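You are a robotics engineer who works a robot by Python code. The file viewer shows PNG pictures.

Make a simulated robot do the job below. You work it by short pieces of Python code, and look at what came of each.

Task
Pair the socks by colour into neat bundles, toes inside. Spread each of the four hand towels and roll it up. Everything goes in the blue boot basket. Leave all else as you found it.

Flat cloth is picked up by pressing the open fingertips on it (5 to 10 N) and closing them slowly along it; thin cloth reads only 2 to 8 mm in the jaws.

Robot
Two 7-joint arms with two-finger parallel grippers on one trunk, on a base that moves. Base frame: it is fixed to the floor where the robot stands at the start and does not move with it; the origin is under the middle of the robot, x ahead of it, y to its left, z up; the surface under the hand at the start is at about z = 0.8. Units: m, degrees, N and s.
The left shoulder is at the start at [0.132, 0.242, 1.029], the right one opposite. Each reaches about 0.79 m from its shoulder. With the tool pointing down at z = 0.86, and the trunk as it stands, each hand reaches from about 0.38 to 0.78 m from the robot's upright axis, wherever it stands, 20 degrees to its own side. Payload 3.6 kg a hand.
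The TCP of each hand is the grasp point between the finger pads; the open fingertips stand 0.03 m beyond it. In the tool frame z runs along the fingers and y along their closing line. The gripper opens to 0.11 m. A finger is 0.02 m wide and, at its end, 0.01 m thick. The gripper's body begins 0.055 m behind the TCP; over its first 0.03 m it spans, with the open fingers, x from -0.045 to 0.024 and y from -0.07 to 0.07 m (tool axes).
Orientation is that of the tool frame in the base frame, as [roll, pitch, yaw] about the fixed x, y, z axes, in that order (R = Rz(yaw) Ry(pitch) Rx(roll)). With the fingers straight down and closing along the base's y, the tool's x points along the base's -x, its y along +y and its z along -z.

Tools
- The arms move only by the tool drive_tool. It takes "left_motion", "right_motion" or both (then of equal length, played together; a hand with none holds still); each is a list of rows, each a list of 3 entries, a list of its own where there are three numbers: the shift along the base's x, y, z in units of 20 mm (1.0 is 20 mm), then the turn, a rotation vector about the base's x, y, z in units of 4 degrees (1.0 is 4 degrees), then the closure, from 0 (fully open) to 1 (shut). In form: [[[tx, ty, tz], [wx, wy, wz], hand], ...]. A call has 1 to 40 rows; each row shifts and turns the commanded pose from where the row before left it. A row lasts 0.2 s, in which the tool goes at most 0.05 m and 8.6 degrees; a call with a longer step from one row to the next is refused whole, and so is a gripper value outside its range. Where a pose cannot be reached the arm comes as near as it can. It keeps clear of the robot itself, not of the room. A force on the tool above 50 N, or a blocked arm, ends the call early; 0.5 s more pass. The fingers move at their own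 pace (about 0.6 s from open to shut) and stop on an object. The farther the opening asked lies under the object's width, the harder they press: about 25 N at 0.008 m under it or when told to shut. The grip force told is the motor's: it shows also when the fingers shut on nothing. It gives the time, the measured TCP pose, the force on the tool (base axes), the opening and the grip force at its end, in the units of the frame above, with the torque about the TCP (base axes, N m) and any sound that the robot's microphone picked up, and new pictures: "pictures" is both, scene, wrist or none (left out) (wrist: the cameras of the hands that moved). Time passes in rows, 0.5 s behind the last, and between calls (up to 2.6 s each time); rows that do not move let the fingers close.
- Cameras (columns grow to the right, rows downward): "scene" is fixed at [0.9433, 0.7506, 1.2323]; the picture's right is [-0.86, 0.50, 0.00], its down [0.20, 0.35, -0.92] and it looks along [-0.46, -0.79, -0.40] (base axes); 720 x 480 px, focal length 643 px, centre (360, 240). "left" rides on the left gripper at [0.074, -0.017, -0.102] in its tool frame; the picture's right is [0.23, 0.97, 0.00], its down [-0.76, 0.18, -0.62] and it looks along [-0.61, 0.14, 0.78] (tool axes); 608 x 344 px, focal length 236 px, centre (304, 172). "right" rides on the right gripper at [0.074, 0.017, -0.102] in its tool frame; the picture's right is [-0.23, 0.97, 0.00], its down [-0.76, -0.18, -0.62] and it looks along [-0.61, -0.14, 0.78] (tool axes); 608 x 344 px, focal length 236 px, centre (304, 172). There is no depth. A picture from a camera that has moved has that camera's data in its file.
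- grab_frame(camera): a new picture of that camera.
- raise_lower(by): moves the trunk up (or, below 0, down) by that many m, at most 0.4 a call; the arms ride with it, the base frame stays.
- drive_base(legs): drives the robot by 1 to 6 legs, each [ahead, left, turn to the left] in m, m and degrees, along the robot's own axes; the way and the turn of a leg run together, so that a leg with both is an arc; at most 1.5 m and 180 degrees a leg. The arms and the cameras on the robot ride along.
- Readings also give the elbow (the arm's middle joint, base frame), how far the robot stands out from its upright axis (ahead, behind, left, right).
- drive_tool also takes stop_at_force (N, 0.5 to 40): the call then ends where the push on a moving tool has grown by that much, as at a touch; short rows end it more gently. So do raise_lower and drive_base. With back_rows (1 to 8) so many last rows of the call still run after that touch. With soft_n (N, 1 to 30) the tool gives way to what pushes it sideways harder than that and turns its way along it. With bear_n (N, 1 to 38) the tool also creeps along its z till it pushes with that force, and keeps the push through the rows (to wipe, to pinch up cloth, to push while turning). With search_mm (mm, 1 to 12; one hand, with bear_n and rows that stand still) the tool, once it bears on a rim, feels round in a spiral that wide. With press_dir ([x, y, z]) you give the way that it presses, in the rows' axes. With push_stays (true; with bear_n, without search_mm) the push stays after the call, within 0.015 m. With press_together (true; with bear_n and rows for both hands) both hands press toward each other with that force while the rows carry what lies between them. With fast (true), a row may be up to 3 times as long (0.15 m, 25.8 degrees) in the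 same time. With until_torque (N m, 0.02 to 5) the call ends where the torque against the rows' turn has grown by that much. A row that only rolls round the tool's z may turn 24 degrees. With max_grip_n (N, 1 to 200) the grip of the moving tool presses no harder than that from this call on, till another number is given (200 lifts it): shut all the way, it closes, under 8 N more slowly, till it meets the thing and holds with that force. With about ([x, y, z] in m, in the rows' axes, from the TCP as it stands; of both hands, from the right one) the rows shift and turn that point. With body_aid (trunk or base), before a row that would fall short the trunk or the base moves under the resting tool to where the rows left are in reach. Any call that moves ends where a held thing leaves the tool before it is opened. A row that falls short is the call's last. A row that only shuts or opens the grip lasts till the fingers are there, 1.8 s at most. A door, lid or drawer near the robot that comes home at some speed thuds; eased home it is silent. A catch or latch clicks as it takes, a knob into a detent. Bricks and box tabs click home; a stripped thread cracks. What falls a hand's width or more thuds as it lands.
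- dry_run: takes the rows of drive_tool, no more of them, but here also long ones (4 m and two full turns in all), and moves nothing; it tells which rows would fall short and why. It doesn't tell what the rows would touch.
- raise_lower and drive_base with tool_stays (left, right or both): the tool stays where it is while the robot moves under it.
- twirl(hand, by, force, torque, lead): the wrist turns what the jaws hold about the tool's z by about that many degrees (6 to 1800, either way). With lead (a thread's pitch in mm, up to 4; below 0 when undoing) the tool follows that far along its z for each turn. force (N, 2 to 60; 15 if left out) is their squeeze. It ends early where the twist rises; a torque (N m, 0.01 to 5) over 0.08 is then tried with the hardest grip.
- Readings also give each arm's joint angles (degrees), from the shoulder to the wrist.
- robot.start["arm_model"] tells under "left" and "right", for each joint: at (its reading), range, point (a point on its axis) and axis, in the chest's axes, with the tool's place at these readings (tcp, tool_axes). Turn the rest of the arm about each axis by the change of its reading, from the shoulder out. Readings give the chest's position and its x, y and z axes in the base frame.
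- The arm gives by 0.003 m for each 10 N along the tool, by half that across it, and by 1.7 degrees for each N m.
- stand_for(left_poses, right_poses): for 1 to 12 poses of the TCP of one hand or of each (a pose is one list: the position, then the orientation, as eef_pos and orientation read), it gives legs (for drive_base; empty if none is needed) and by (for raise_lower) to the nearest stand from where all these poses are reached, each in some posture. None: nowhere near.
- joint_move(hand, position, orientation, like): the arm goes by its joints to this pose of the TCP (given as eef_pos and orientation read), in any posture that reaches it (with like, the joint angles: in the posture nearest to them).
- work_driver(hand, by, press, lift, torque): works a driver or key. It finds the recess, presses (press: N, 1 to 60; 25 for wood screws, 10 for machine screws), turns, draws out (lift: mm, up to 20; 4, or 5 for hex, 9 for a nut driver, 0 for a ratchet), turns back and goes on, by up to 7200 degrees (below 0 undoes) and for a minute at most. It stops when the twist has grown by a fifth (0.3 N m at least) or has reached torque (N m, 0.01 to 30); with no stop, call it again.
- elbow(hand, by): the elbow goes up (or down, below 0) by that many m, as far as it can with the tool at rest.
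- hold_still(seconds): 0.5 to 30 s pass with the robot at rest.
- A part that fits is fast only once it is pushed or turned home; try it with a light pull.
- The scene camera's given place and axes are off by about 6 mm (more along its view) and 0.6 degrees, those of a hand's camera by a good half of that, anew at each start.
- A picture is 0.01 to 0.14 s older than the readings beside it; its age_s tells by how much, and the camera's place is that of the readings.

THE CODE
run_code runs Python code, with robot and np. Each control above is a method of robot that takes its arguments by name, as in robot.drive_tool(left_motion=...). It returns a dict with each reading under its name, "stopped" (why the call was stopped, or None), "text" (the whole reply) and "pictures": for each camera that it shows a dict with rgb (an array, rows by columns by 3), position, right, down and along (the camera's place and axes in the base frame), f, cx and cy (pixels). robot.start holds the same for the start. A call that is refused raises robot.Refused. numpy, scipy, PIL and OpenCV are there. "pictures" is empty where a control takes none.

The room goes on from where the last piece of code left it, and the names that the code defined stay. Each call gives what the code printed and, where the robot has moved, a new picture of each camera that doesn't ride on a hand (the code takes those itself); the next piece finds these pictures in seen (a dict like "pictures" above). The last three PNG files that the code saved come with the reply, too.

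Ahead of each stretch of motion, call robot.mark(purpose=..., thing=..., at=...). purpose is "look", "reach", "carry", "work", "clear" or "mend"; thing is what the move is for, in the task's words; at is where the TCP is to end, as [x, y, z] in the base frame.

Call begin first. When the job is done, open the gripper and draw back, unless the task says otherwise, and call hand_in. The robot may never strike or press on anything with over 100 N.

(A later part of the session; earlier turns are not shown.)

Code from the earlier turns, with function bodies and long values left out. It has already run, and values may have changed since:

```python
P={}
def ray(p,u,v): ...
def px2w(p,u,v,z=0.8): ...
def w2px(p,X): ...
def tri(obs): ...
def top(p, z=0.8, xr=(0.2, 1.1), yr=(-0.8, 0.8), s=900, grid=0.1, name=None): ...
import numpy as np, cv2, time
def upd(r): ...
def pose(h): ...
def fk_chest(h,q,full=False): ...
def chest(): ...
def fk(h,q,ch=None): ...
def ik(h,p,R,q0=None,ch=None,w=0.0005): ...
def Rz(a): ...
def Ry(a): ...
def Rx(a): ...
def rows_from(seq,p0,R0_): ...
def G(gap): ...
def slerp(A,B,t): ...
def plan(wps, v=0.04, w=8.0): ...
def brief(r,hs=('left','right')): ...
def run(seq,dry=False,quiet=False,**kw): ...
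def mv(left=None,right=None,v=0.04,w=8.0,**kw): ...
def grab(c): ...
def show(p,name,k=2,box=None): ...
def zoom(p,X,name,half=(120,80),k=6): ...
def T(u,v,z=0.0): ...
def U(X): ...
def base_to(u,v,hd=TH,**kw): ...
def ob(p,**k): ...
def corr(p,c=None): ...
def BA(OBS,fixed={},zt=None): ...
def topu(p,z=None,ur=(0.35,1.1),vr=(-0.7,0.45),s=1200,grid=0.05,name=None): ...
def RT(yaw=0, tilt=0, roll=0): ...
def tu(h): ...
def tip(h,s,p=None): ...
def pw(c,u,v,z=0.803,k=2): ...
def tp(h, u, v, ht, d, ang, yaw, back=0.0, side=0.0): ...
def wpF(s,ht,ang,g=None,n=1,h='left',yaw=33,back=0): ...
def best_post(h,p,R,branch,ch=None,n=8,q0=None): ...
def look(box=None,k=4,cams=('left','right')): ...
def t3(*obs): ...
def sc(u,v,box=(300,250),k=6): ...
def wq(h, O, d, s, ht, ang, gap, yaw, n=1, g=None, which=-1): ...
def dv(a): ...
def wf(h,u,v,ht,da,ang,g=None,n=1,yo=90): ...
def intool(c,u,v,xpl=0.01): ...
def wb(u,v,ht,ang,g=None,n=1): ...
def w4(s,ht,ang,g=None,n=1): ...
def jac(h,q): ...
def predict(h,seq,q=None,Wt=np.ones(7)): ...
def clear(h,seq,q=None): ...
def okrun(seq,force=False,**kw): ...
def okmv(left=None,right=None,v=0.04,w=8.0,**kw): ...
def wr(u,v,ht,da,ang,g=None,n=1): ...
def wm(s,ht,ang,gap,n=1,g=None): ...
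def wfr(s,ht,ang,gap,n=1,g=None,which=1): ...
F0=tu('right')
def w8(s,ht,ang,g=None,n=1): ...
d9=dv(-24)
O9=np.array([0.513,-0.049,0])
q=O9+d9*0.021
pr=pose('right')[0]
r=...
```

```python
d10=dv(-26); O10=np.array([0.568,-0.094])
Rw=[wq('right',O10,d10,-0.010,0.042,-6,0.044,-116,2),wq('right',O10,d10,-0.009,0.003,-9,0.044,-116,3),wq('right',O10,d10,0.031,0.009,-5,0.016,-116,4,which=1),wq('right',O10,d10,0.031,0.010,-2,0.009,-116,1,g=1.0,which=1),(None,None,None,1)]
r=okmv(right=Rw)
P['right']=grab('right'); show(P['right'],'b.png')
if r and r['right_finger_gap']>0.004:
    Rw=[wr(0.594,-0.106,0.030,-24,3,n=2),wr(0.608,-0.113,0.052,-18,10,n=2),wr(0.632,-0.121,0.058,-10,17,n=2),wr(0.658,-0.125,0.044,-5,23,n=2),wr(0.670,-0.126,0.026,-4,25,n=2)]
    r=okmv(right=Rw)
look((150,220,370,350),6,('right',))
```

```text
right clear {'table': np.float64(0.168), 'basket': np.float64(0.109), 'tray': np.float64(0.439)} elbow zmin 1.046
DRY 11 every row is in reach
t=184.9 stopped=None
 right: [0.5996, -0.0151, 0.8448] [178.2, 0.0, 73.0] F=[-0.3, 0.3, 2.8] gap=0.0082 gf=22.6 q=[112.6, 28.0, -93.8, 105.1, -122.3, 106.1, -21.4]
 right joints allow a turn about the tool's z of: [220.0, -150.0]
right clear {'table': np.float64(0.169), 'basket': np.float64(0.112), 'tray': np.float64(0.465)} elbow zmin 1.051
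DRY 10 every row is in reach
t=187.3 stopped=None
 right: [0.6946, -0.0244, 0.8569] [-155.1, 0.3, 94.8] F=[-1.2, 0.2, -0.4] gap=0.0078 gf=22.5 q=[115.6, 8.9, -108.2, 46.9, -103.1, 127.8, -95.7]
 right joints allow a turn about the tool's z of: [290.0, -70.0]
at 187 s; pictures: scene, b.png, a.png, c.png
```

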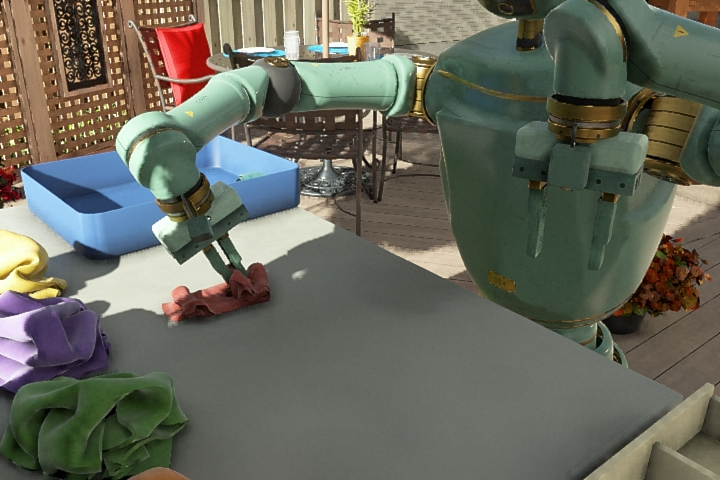

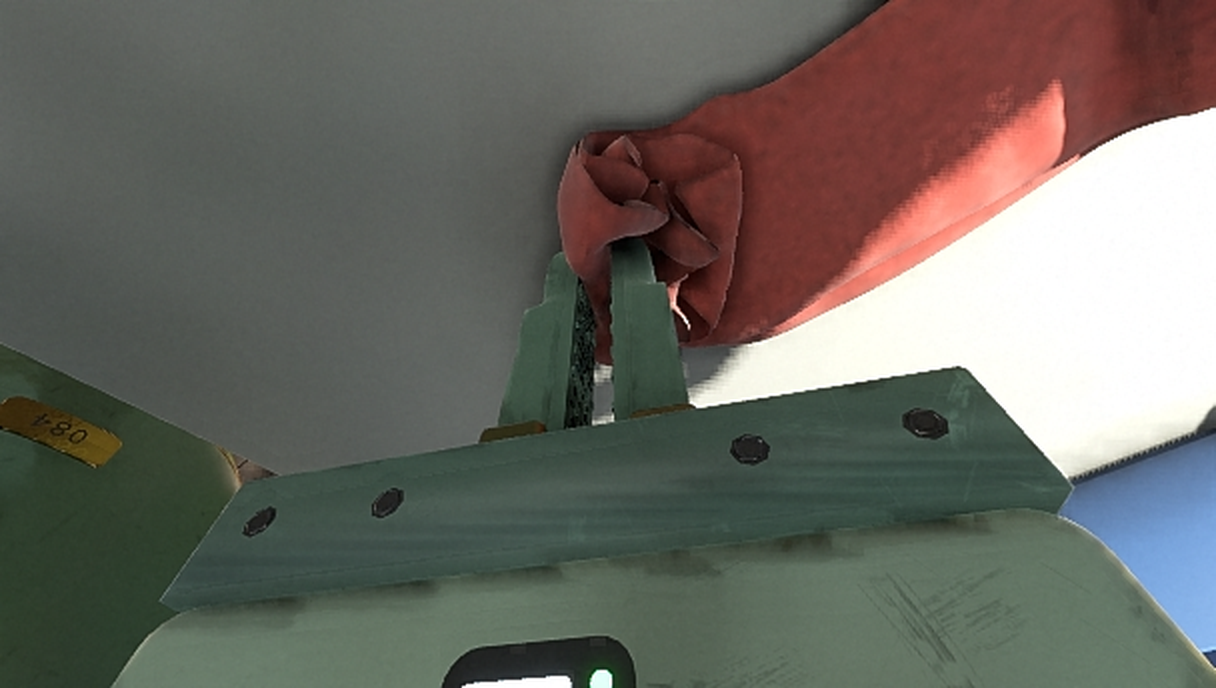

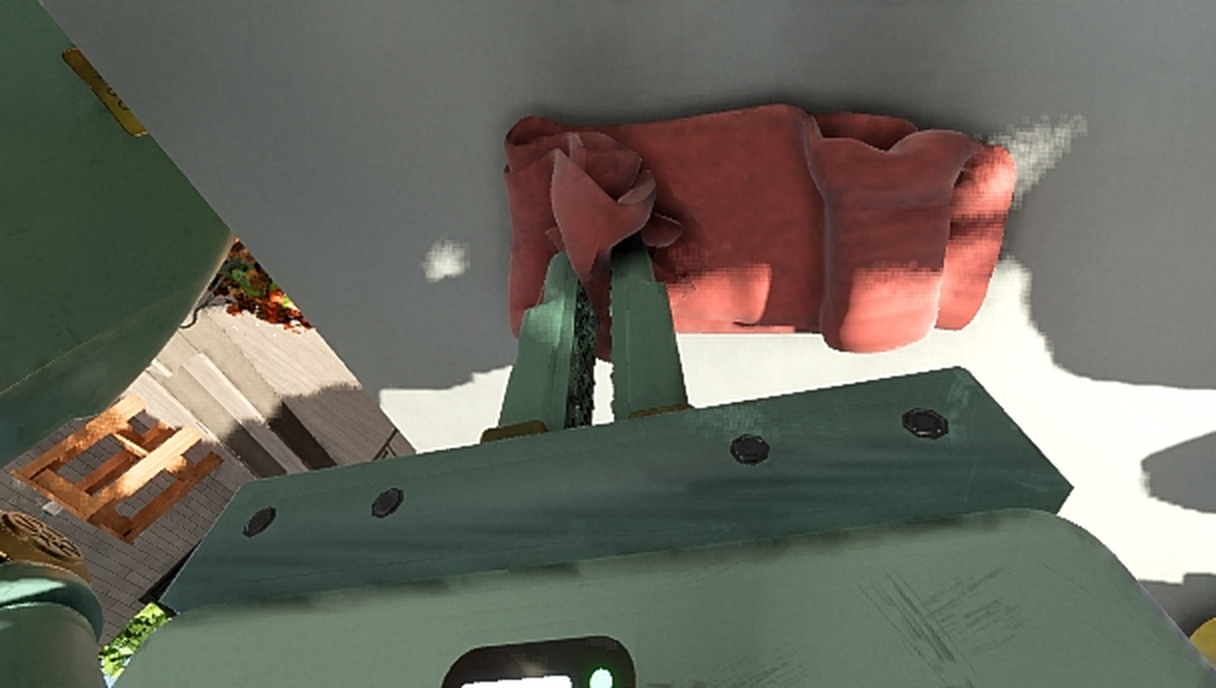

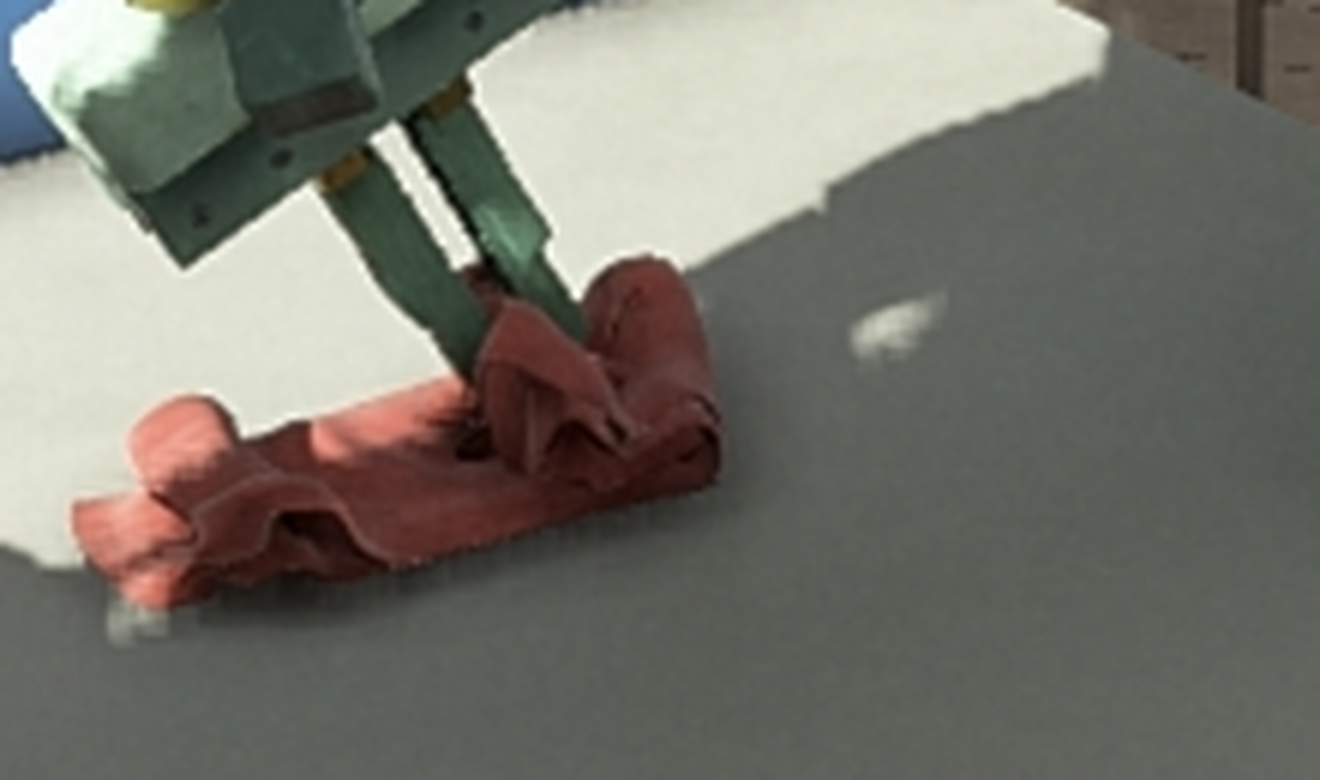

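```python
r=okmv(right=[wr(0.681,-0.126,0.030,-4,20,G(0.026),n=3),wr(0.684,-0.126,0.06,-4,14,G(0.032),n=2),wr(0.655,-0.125,0.075,-5,0,G(0.042),n=3)])
look((150,220,370,350),6,('right',))
topu(P['right'],z=0.82,ur=(0.58,0.80),vr=(-0.22,-0.04),s=4000,grid=0.02,name='b.png');
```

```text
right clear {'table': np.float64(0.173), 'basket': np.float64(0.139), 'tray': np.float64(0.485)} elbow zmin 1.06
DRY 8 every row is in reach
t=189.3 stopped=None
 right: [0.6663, -0.0254, 0.9092] [179.9, -0.2, 93.5] F=[0.1, -0.2, 0.1] gap=0.042 gf=0.1 q=[121.3, 25.5, -95.5, 87.1, -114.0, 110.1, -59.7]
 right joints allow a turn about the tool's z of: [250.0, -110.0]
at 189 s; pictures: scene, a.png, c.png, b.png
```

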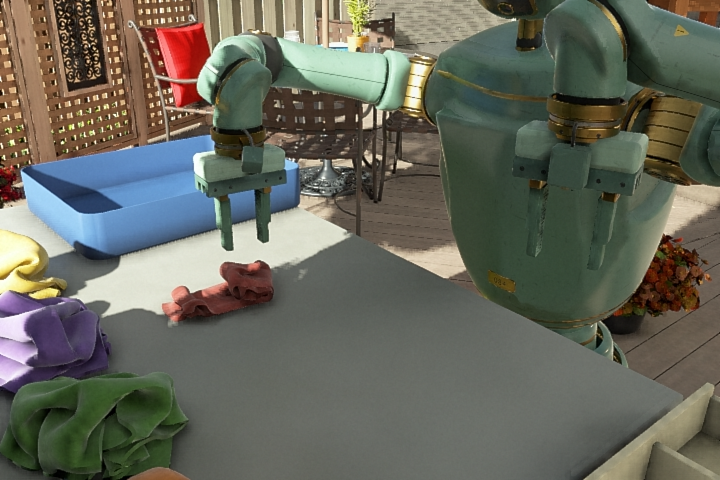

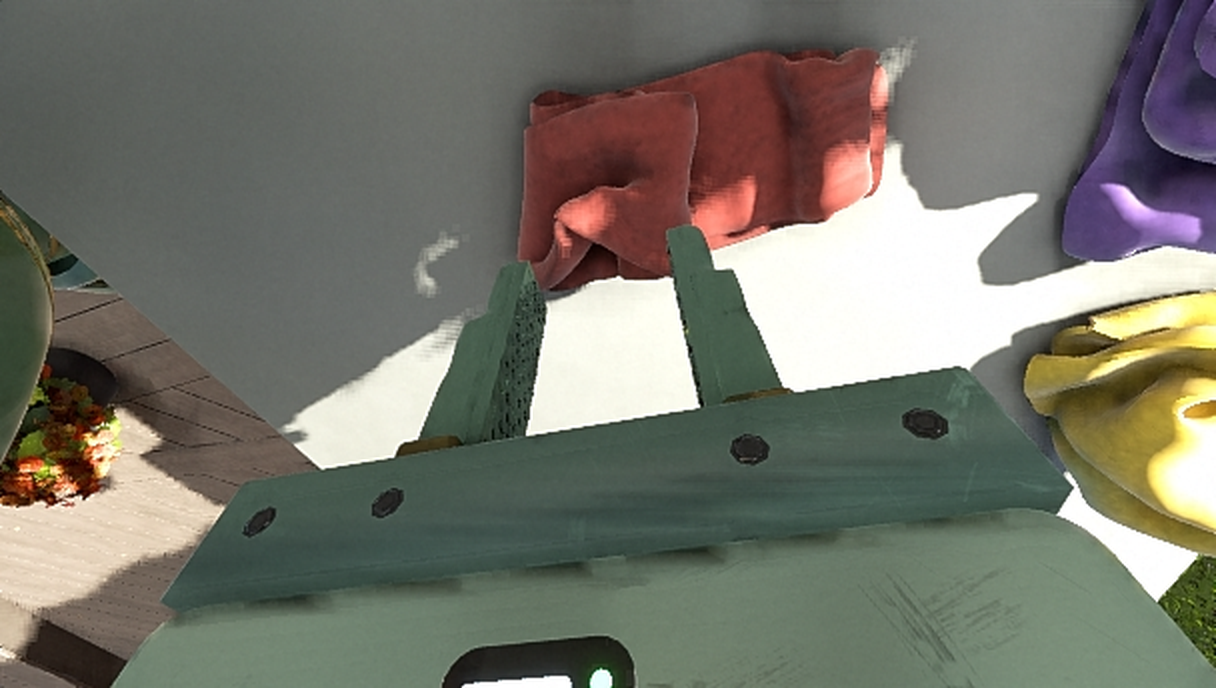

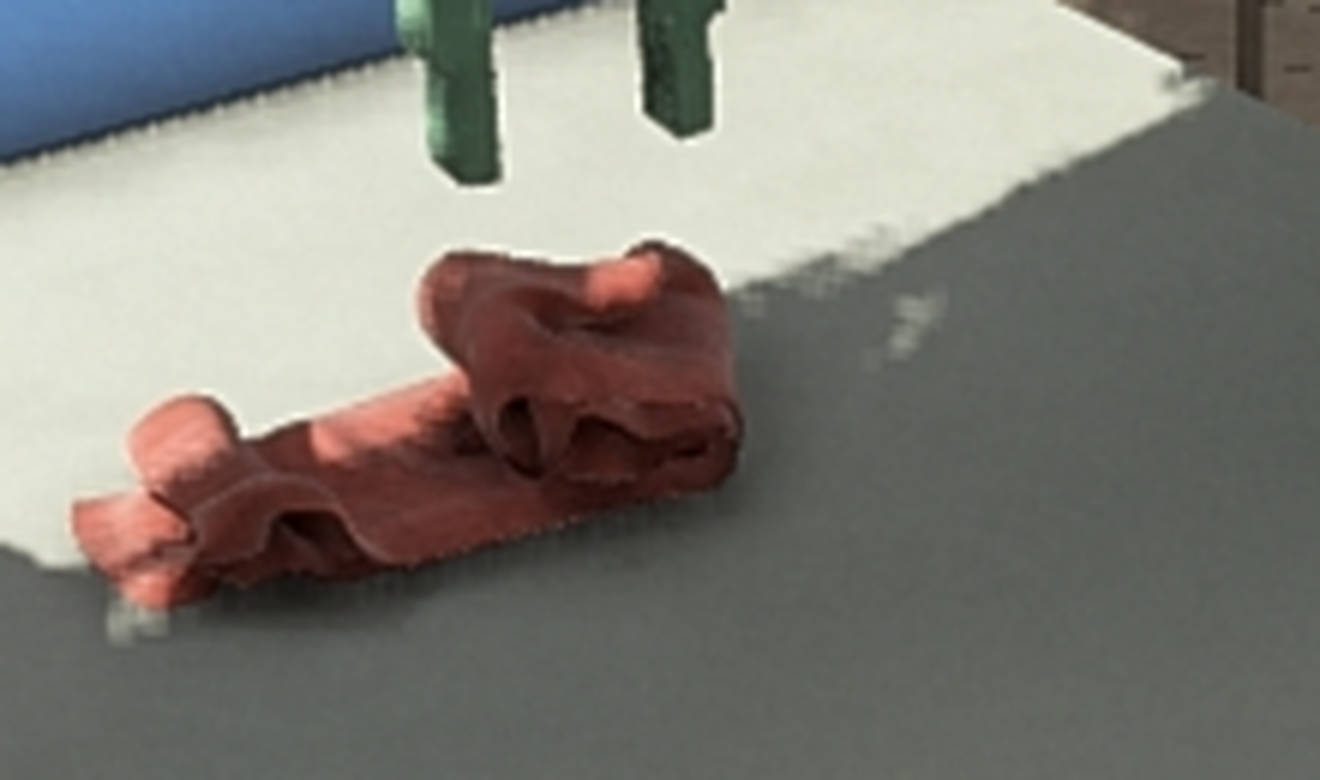

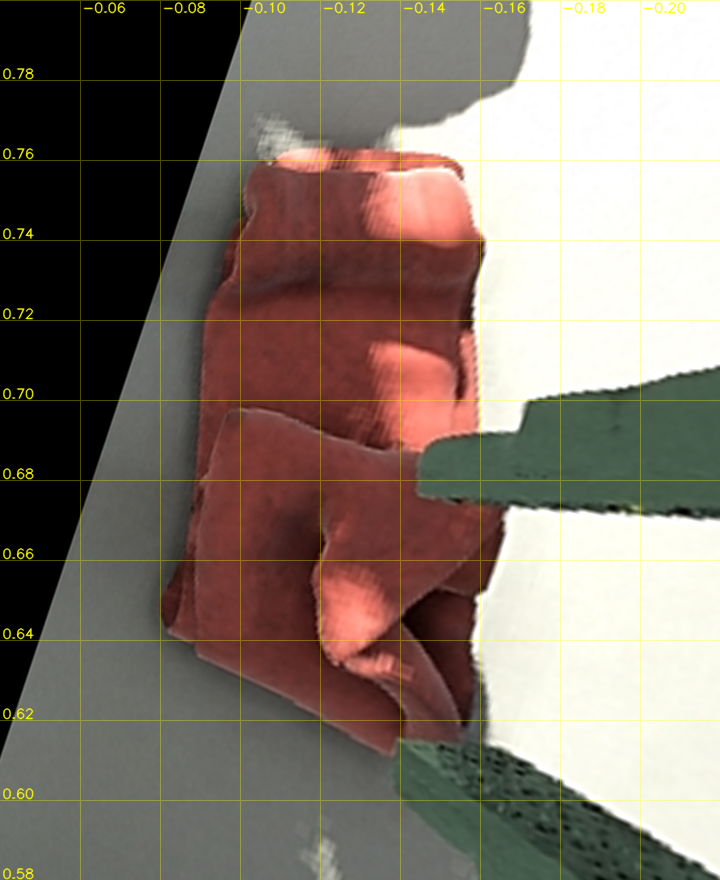

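```python
d11=dv(-10); O11=np.array([0.624,-0.120])
Rw=[wq('right',O11,d11,-0.012,0.045,-6,0.046,-100,2),wq('right',O11,d11,-0.011,0.003,-9,0.046,-100,3),wq('right',O11,d11,0.031,0.011,-5,0.018,-100,4,which=1),wq('right',O11,d11,0.031,0.012,-2,0.009,-100,1,g=1.0,which=1),(None,None,None,1)]
r=okmv(right=Rw)
P['right']=grab('right'); show(P['right'],'b.png')
if r and r['right_finger_gap']>0.004:
    Rw=[wr(0.605,-0.124,0.020,-6,0,n=3),wr(0.575,-0.124,0.034,-3,2,n=2),wr(0.584,-0.124,0.054,-2,10,n=2),wr(0.610,-0.125,0.060,-1,17,n=2),wr(0.638,-0.126,0.048,0,24,n=2),wr(0.650,-0.126,0.032,0,27,n=2)]
    r=okmv(right=Rw)
look((170,220,390,350),6,('right',))
```

```text
right clear {'table': np.float64(0.168), 'basket': np.float64(0.112), 'tray': np.float64(0.468)} elbow zmin 1.052
DRY 11 every row is in reach
t=191.8 stopped=None
 right: [0.6598, -0.026, 0.8467] [178.0, 0.0, 88.5] F=[-1.4, -0.5, 4.7] gap=0.0095 gf=25.5 q=[114.4, 26.9, -96.5, 92.2, -119.0, 103.2, -47.6]
 right joints allow a turn about the tool's z of: [240.0, -130.0]
right clear {'table': np.float64(0.172), 'basket': np.float64(0.115), 'tray': np.float64(0.479)} elbow zmin 1.056
DRY 13 every row is in reach
t=194.9 stopped=None
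 right: [0.6752, -0.0256, 0.8617] [-152.8, 0.0, 98.8] F=[-0.8, 0.3, -0.2] gap=0.0084 gf=24.0 q=[117.1, 10.8, -109.1, 53.3, -101.5, 128.6, -96.3]
 right joints allow a turn about the tool's z of: [290.0, -70.0]
at 195 s; pictures: scene, b.png, a.png, c.png
```

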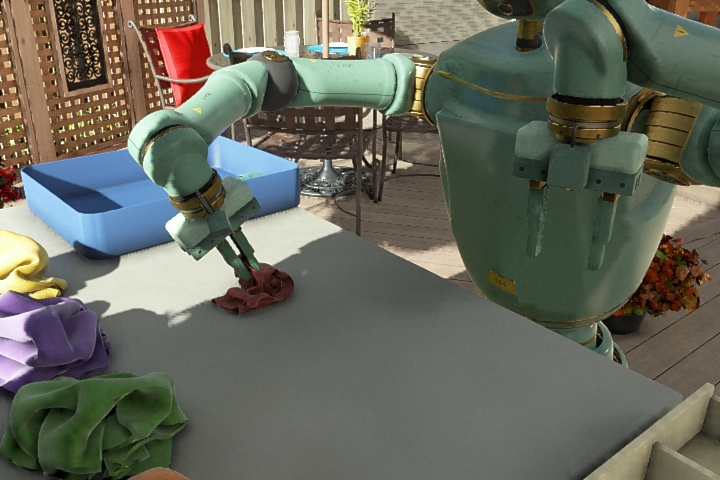

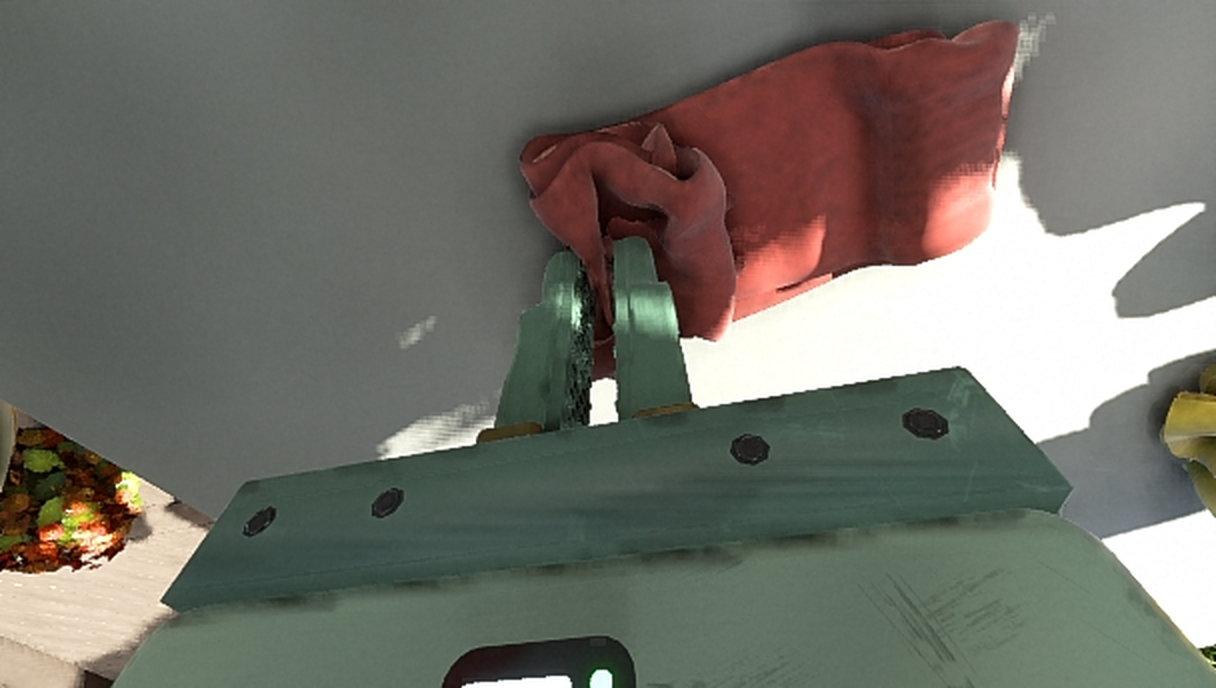

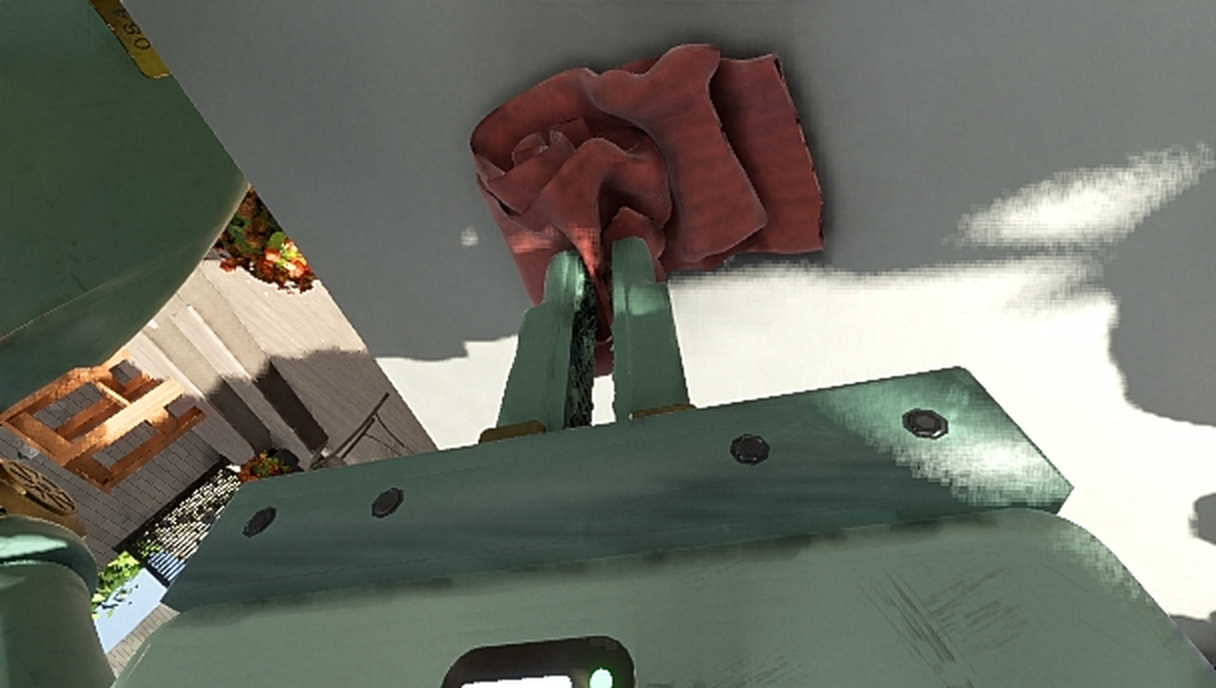

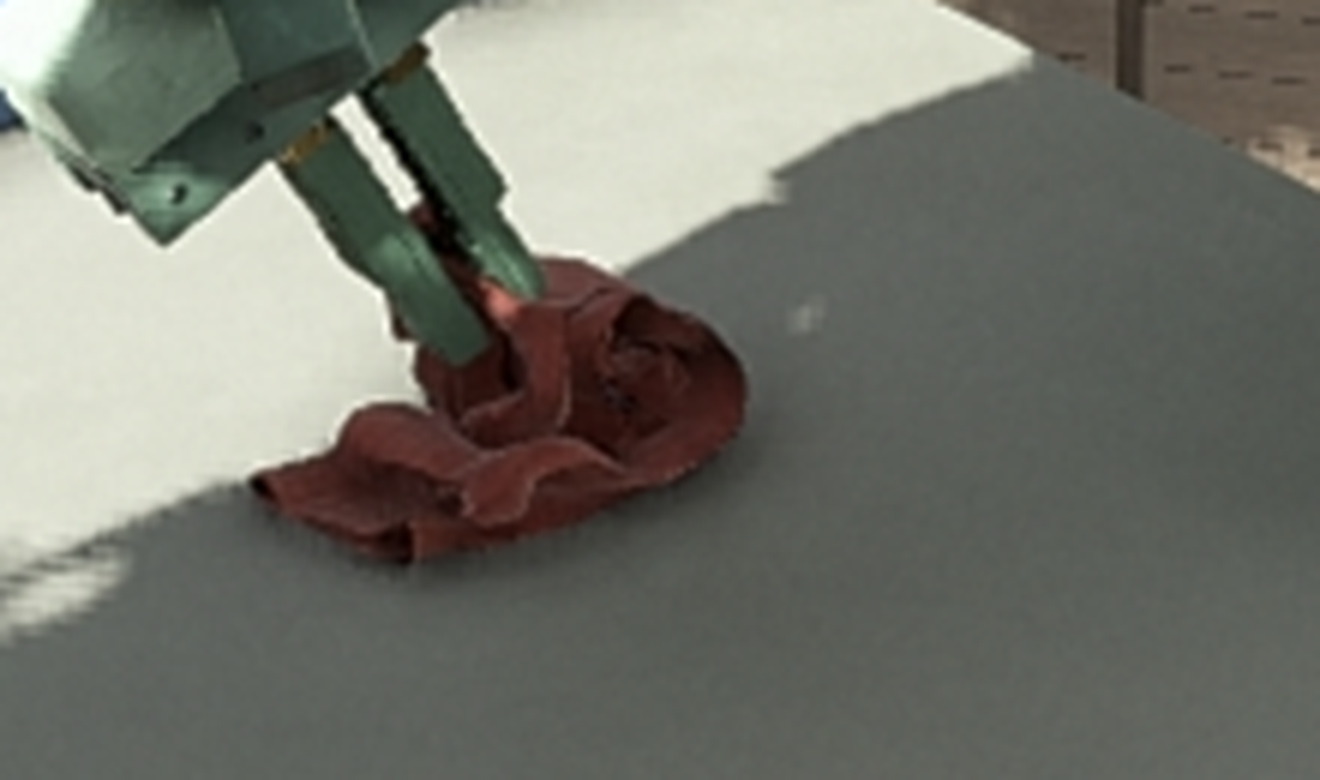

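```python
r=okmv(right=[wr(0.658,-0.117,0.028,4,27,n=2),wr(0.669,-0.116,0.032,4,22,G(0.028),n=3),wr(0.672,-0.116,0.066,4,14,G(0.036),n=2),wr(0.645,-0.116,0.082,2,0,G(0.07),n=3)])
look((170,220,390,350),6,('right',))
topu(P['right'],z=0.82,ur=(0.54,0.76),vr=(-0.21,-0.03),s=4000,grid=0.02,name='b.png');
```

```text
right clear {'table': np.float64(0.168), 'basket': np.float64(0.143), 'tray': np.float64(0.463)} elbow zmin 1.063
DRY 10 every row is in reach
t=199.4 stopped=None
 right: [0.6551, -0.018, 0.9155] [179.8, -0.2, 100.3] F=[0.0, 0.1, -0.2] gap=0.0695 gf=0.1 q=[123.9, 24.9, -97.6, 89.1, -110.6, 108.0, -63.5]
 right joints allow a turn about the tool's z of: [260.0, -110.0]
at 199 s; pictures: scene, a.png, c.png, b.png
```

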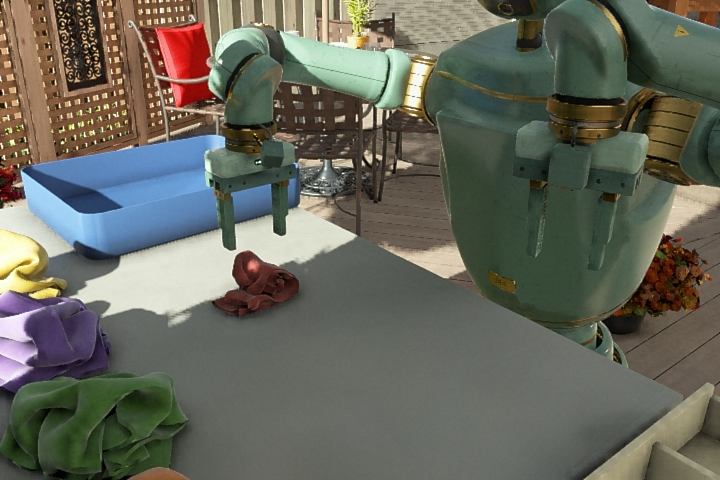

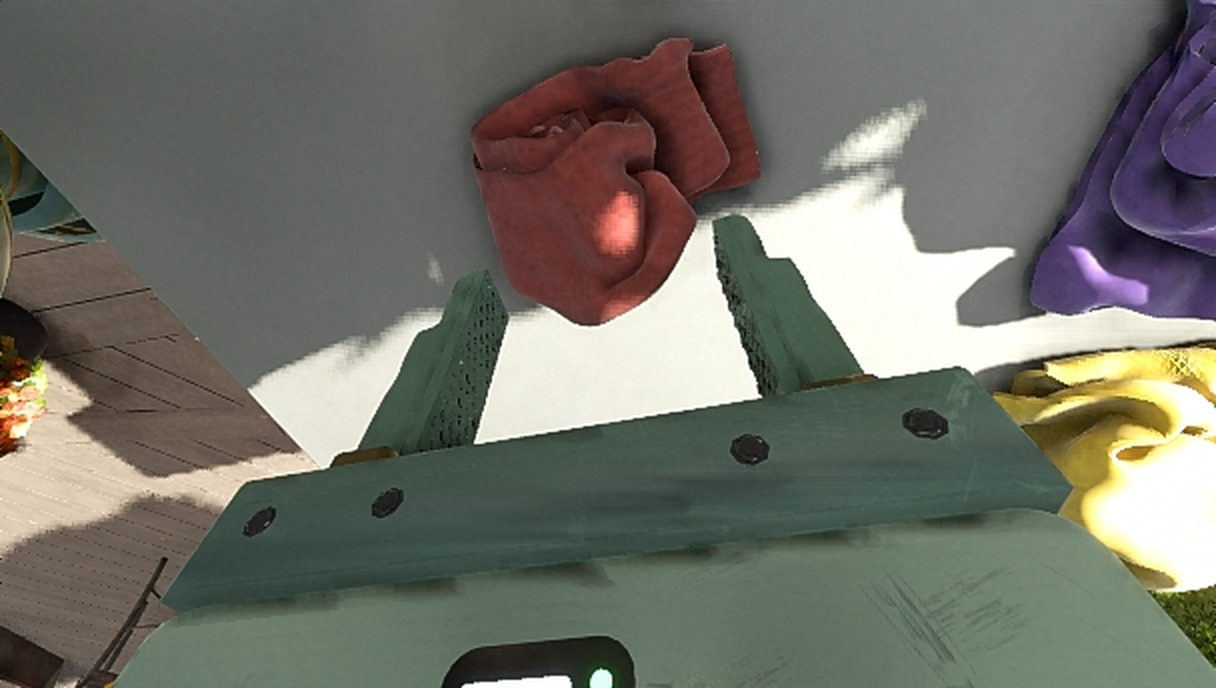

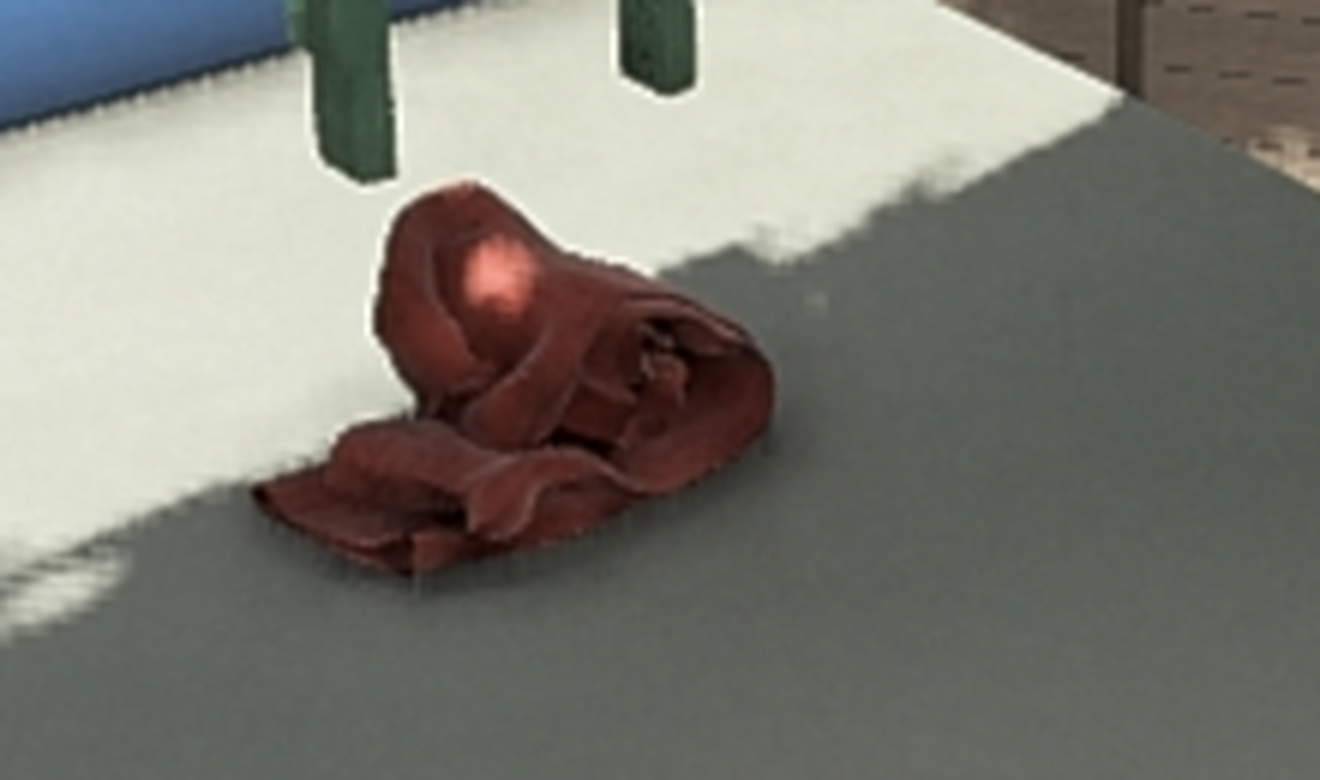

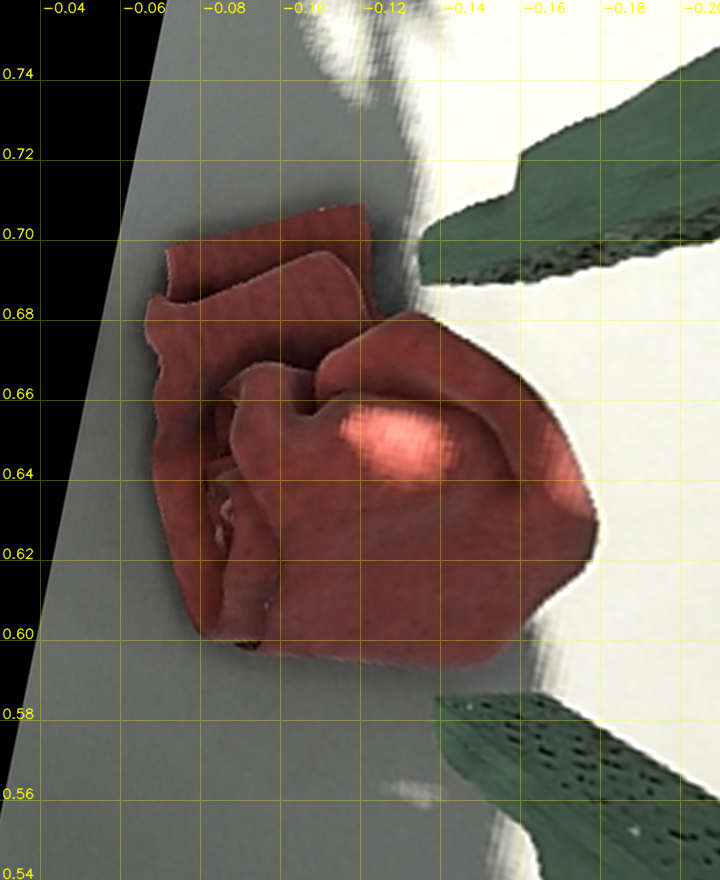

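```python
robot.mark(purpose='reach',thing='red sock bundle',at=list(T(0.638,-0.116,0.852)))
Rw=[wr(0.637,-0.116,0.06,4,-3,G(0.098),n=2),wr(0.637,-0.116,0.020,4,-4,None,n=3),wr(0.637,-0.116,0.019,4,-4,G(0.06),n=2),wr(0.638,-0.116,0.017,4,-2,G(0.016),n=4)]
r=okmv(right=Rw)
P['right']=grab('right'); show(P['right'],'b.png')
robot.mark(purpose='carry',thing='red sock bundle',at=list(T(0.455,-0.56,0.86)))
if r['right_grip_force']>1.5:
    Rw=[wr(0.632,-0.125,0.09,0,0,n=3),wr(0.60,-0.22,0.195,-25,-6,n=5),wr(0.49,-0.50,0.20,-80,-6,n=8),wb(0.458,-0.635,0.15,0,n=4)]
    r=okmv(right=Rw)
look((130,60,350,240),5,('right',))
```

```text
right clear {'table': np.float64(0.181), 'basket': np.float64(0.122), 'tray': np.float64(0.473)} elbow zmin 1.066
DRY 11 every row is in reach
t=203.2 stopped=None
 right: [0.6471, -0.02, 0.8515] [177.9, 0.3, 102.7] F=[-0.2, 0.3, 1.0] gap=0.0166 gf=3.6 q=[117.3, 26.6, -99.3, 95.1, -115.5, 100.3, -57.8]
 right joints allow a turn about the tool's z of: [250.0, -110.0]
right clear {'table': np.float64(0.2), 'basket': np.float64(0.13), 'tray': np.float64(0.484)} elbow zmin 1.063
DRY 20 right hand would fall short: row 16, 17, 18, 19, 20 (row 16: joint 1, 6 at its end (1 is at the shoulder); short by 0.006 m and 1.0 degrees; another posture of the arm reaches the last pose; with body_aid the robot looks for a place from which the rows are in reach)
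NOT RUN
at 203 s; pictures: scene, b.png, a.png, c.png
```

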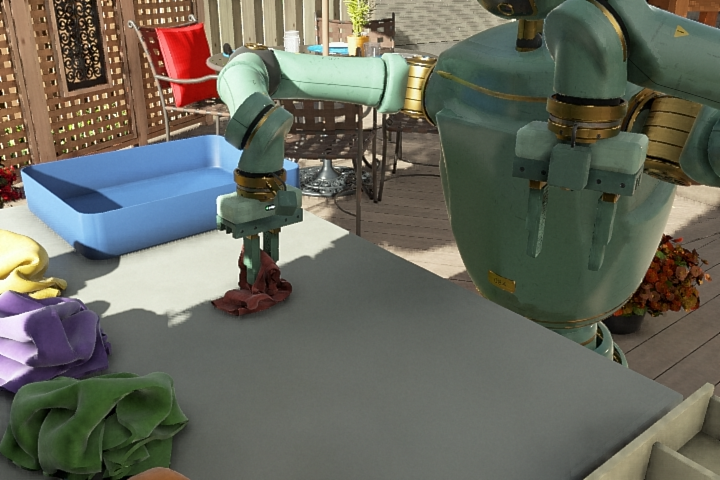

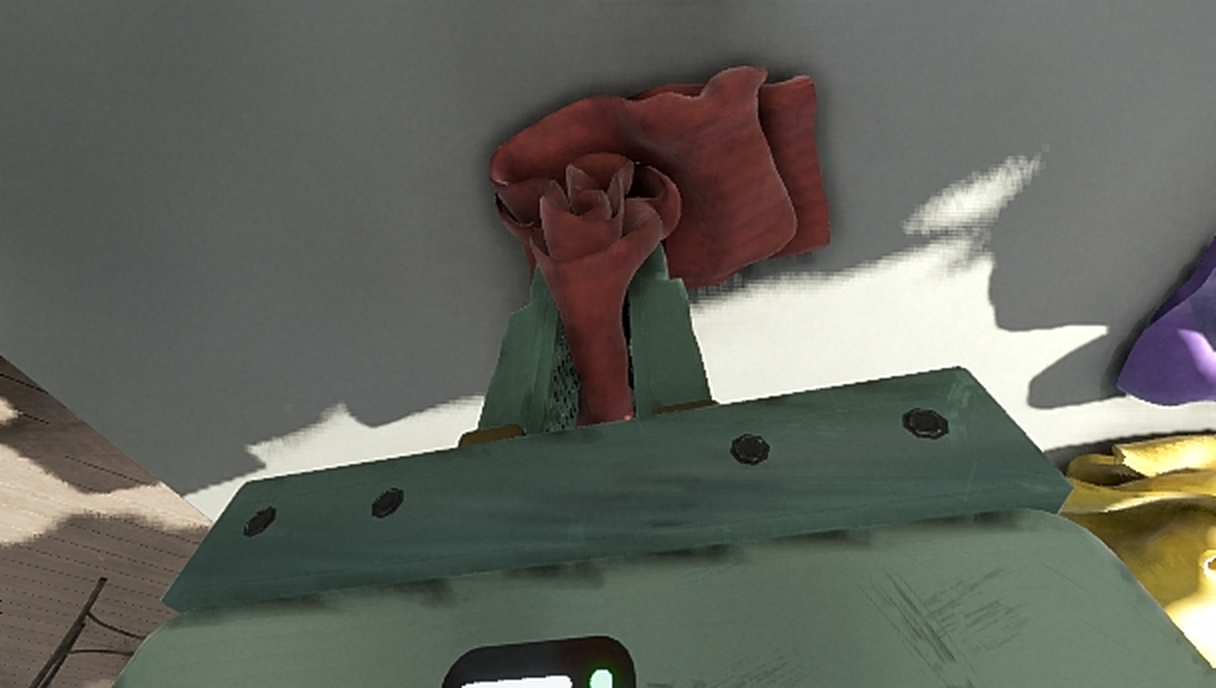

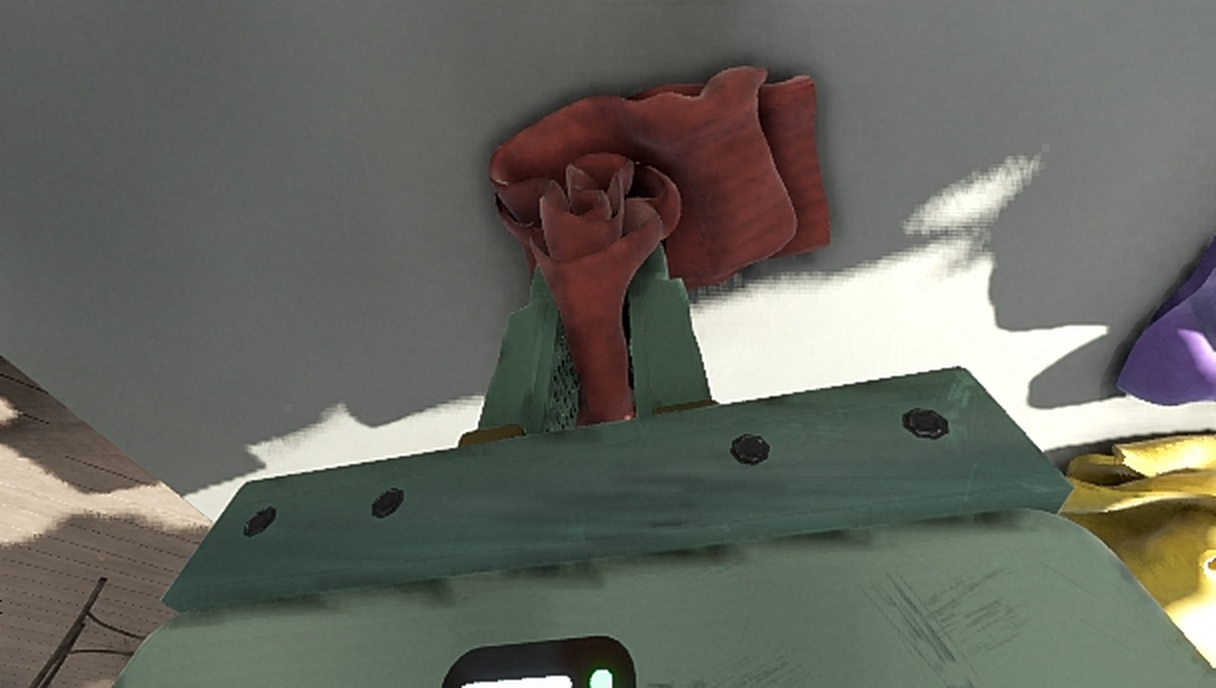

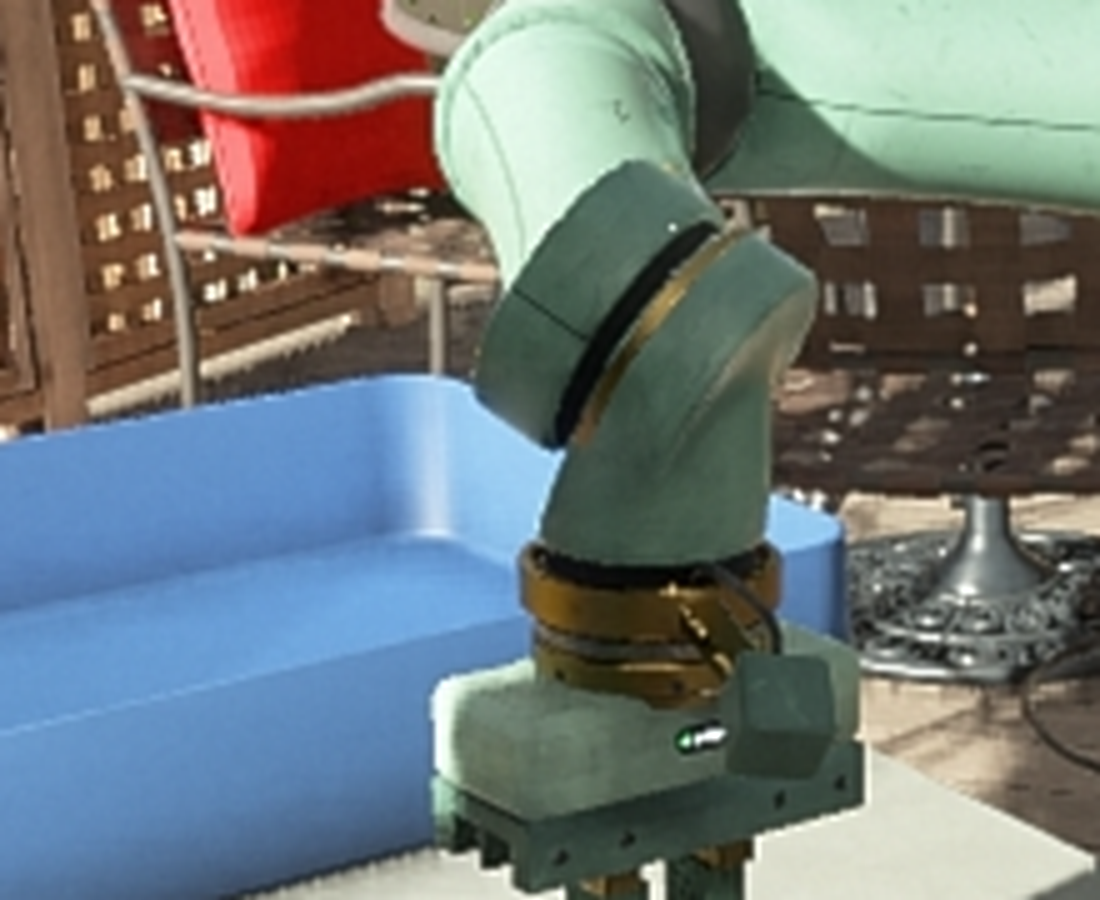

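```python
Rw=[wr(0.632,-0.125,0.09,0,-3,n=3),wr(0.60,-0.22,0.195,-25,-15,n=5),wr(0.50,-0.47,0.20,-78,-22,n=8),wb(0.460,-0.63,0.135,-14,n=5)]
r=okmv(right=Rw)
look((130,60,350,240),5,('right',))
```

```text
right clear {'table': np.float64(0.201), 'basket': np.float64(0.13), 'tray': np.float64(0.484)} elbow zmin 1.081
DRY 21 right hand would fall short: row 17, 18, 19, 20, 21 (row 17: joint 1, 5, 6 at its end (1 is at the shoulder); short by 0.012 m and 1.0 degrees; another posture of the arm reaches the last pose; with body_aid the robot looks for a place from which the rows are in reach)
NOT RUN
at 203 s; pictures: scene, a.png, c.png
```

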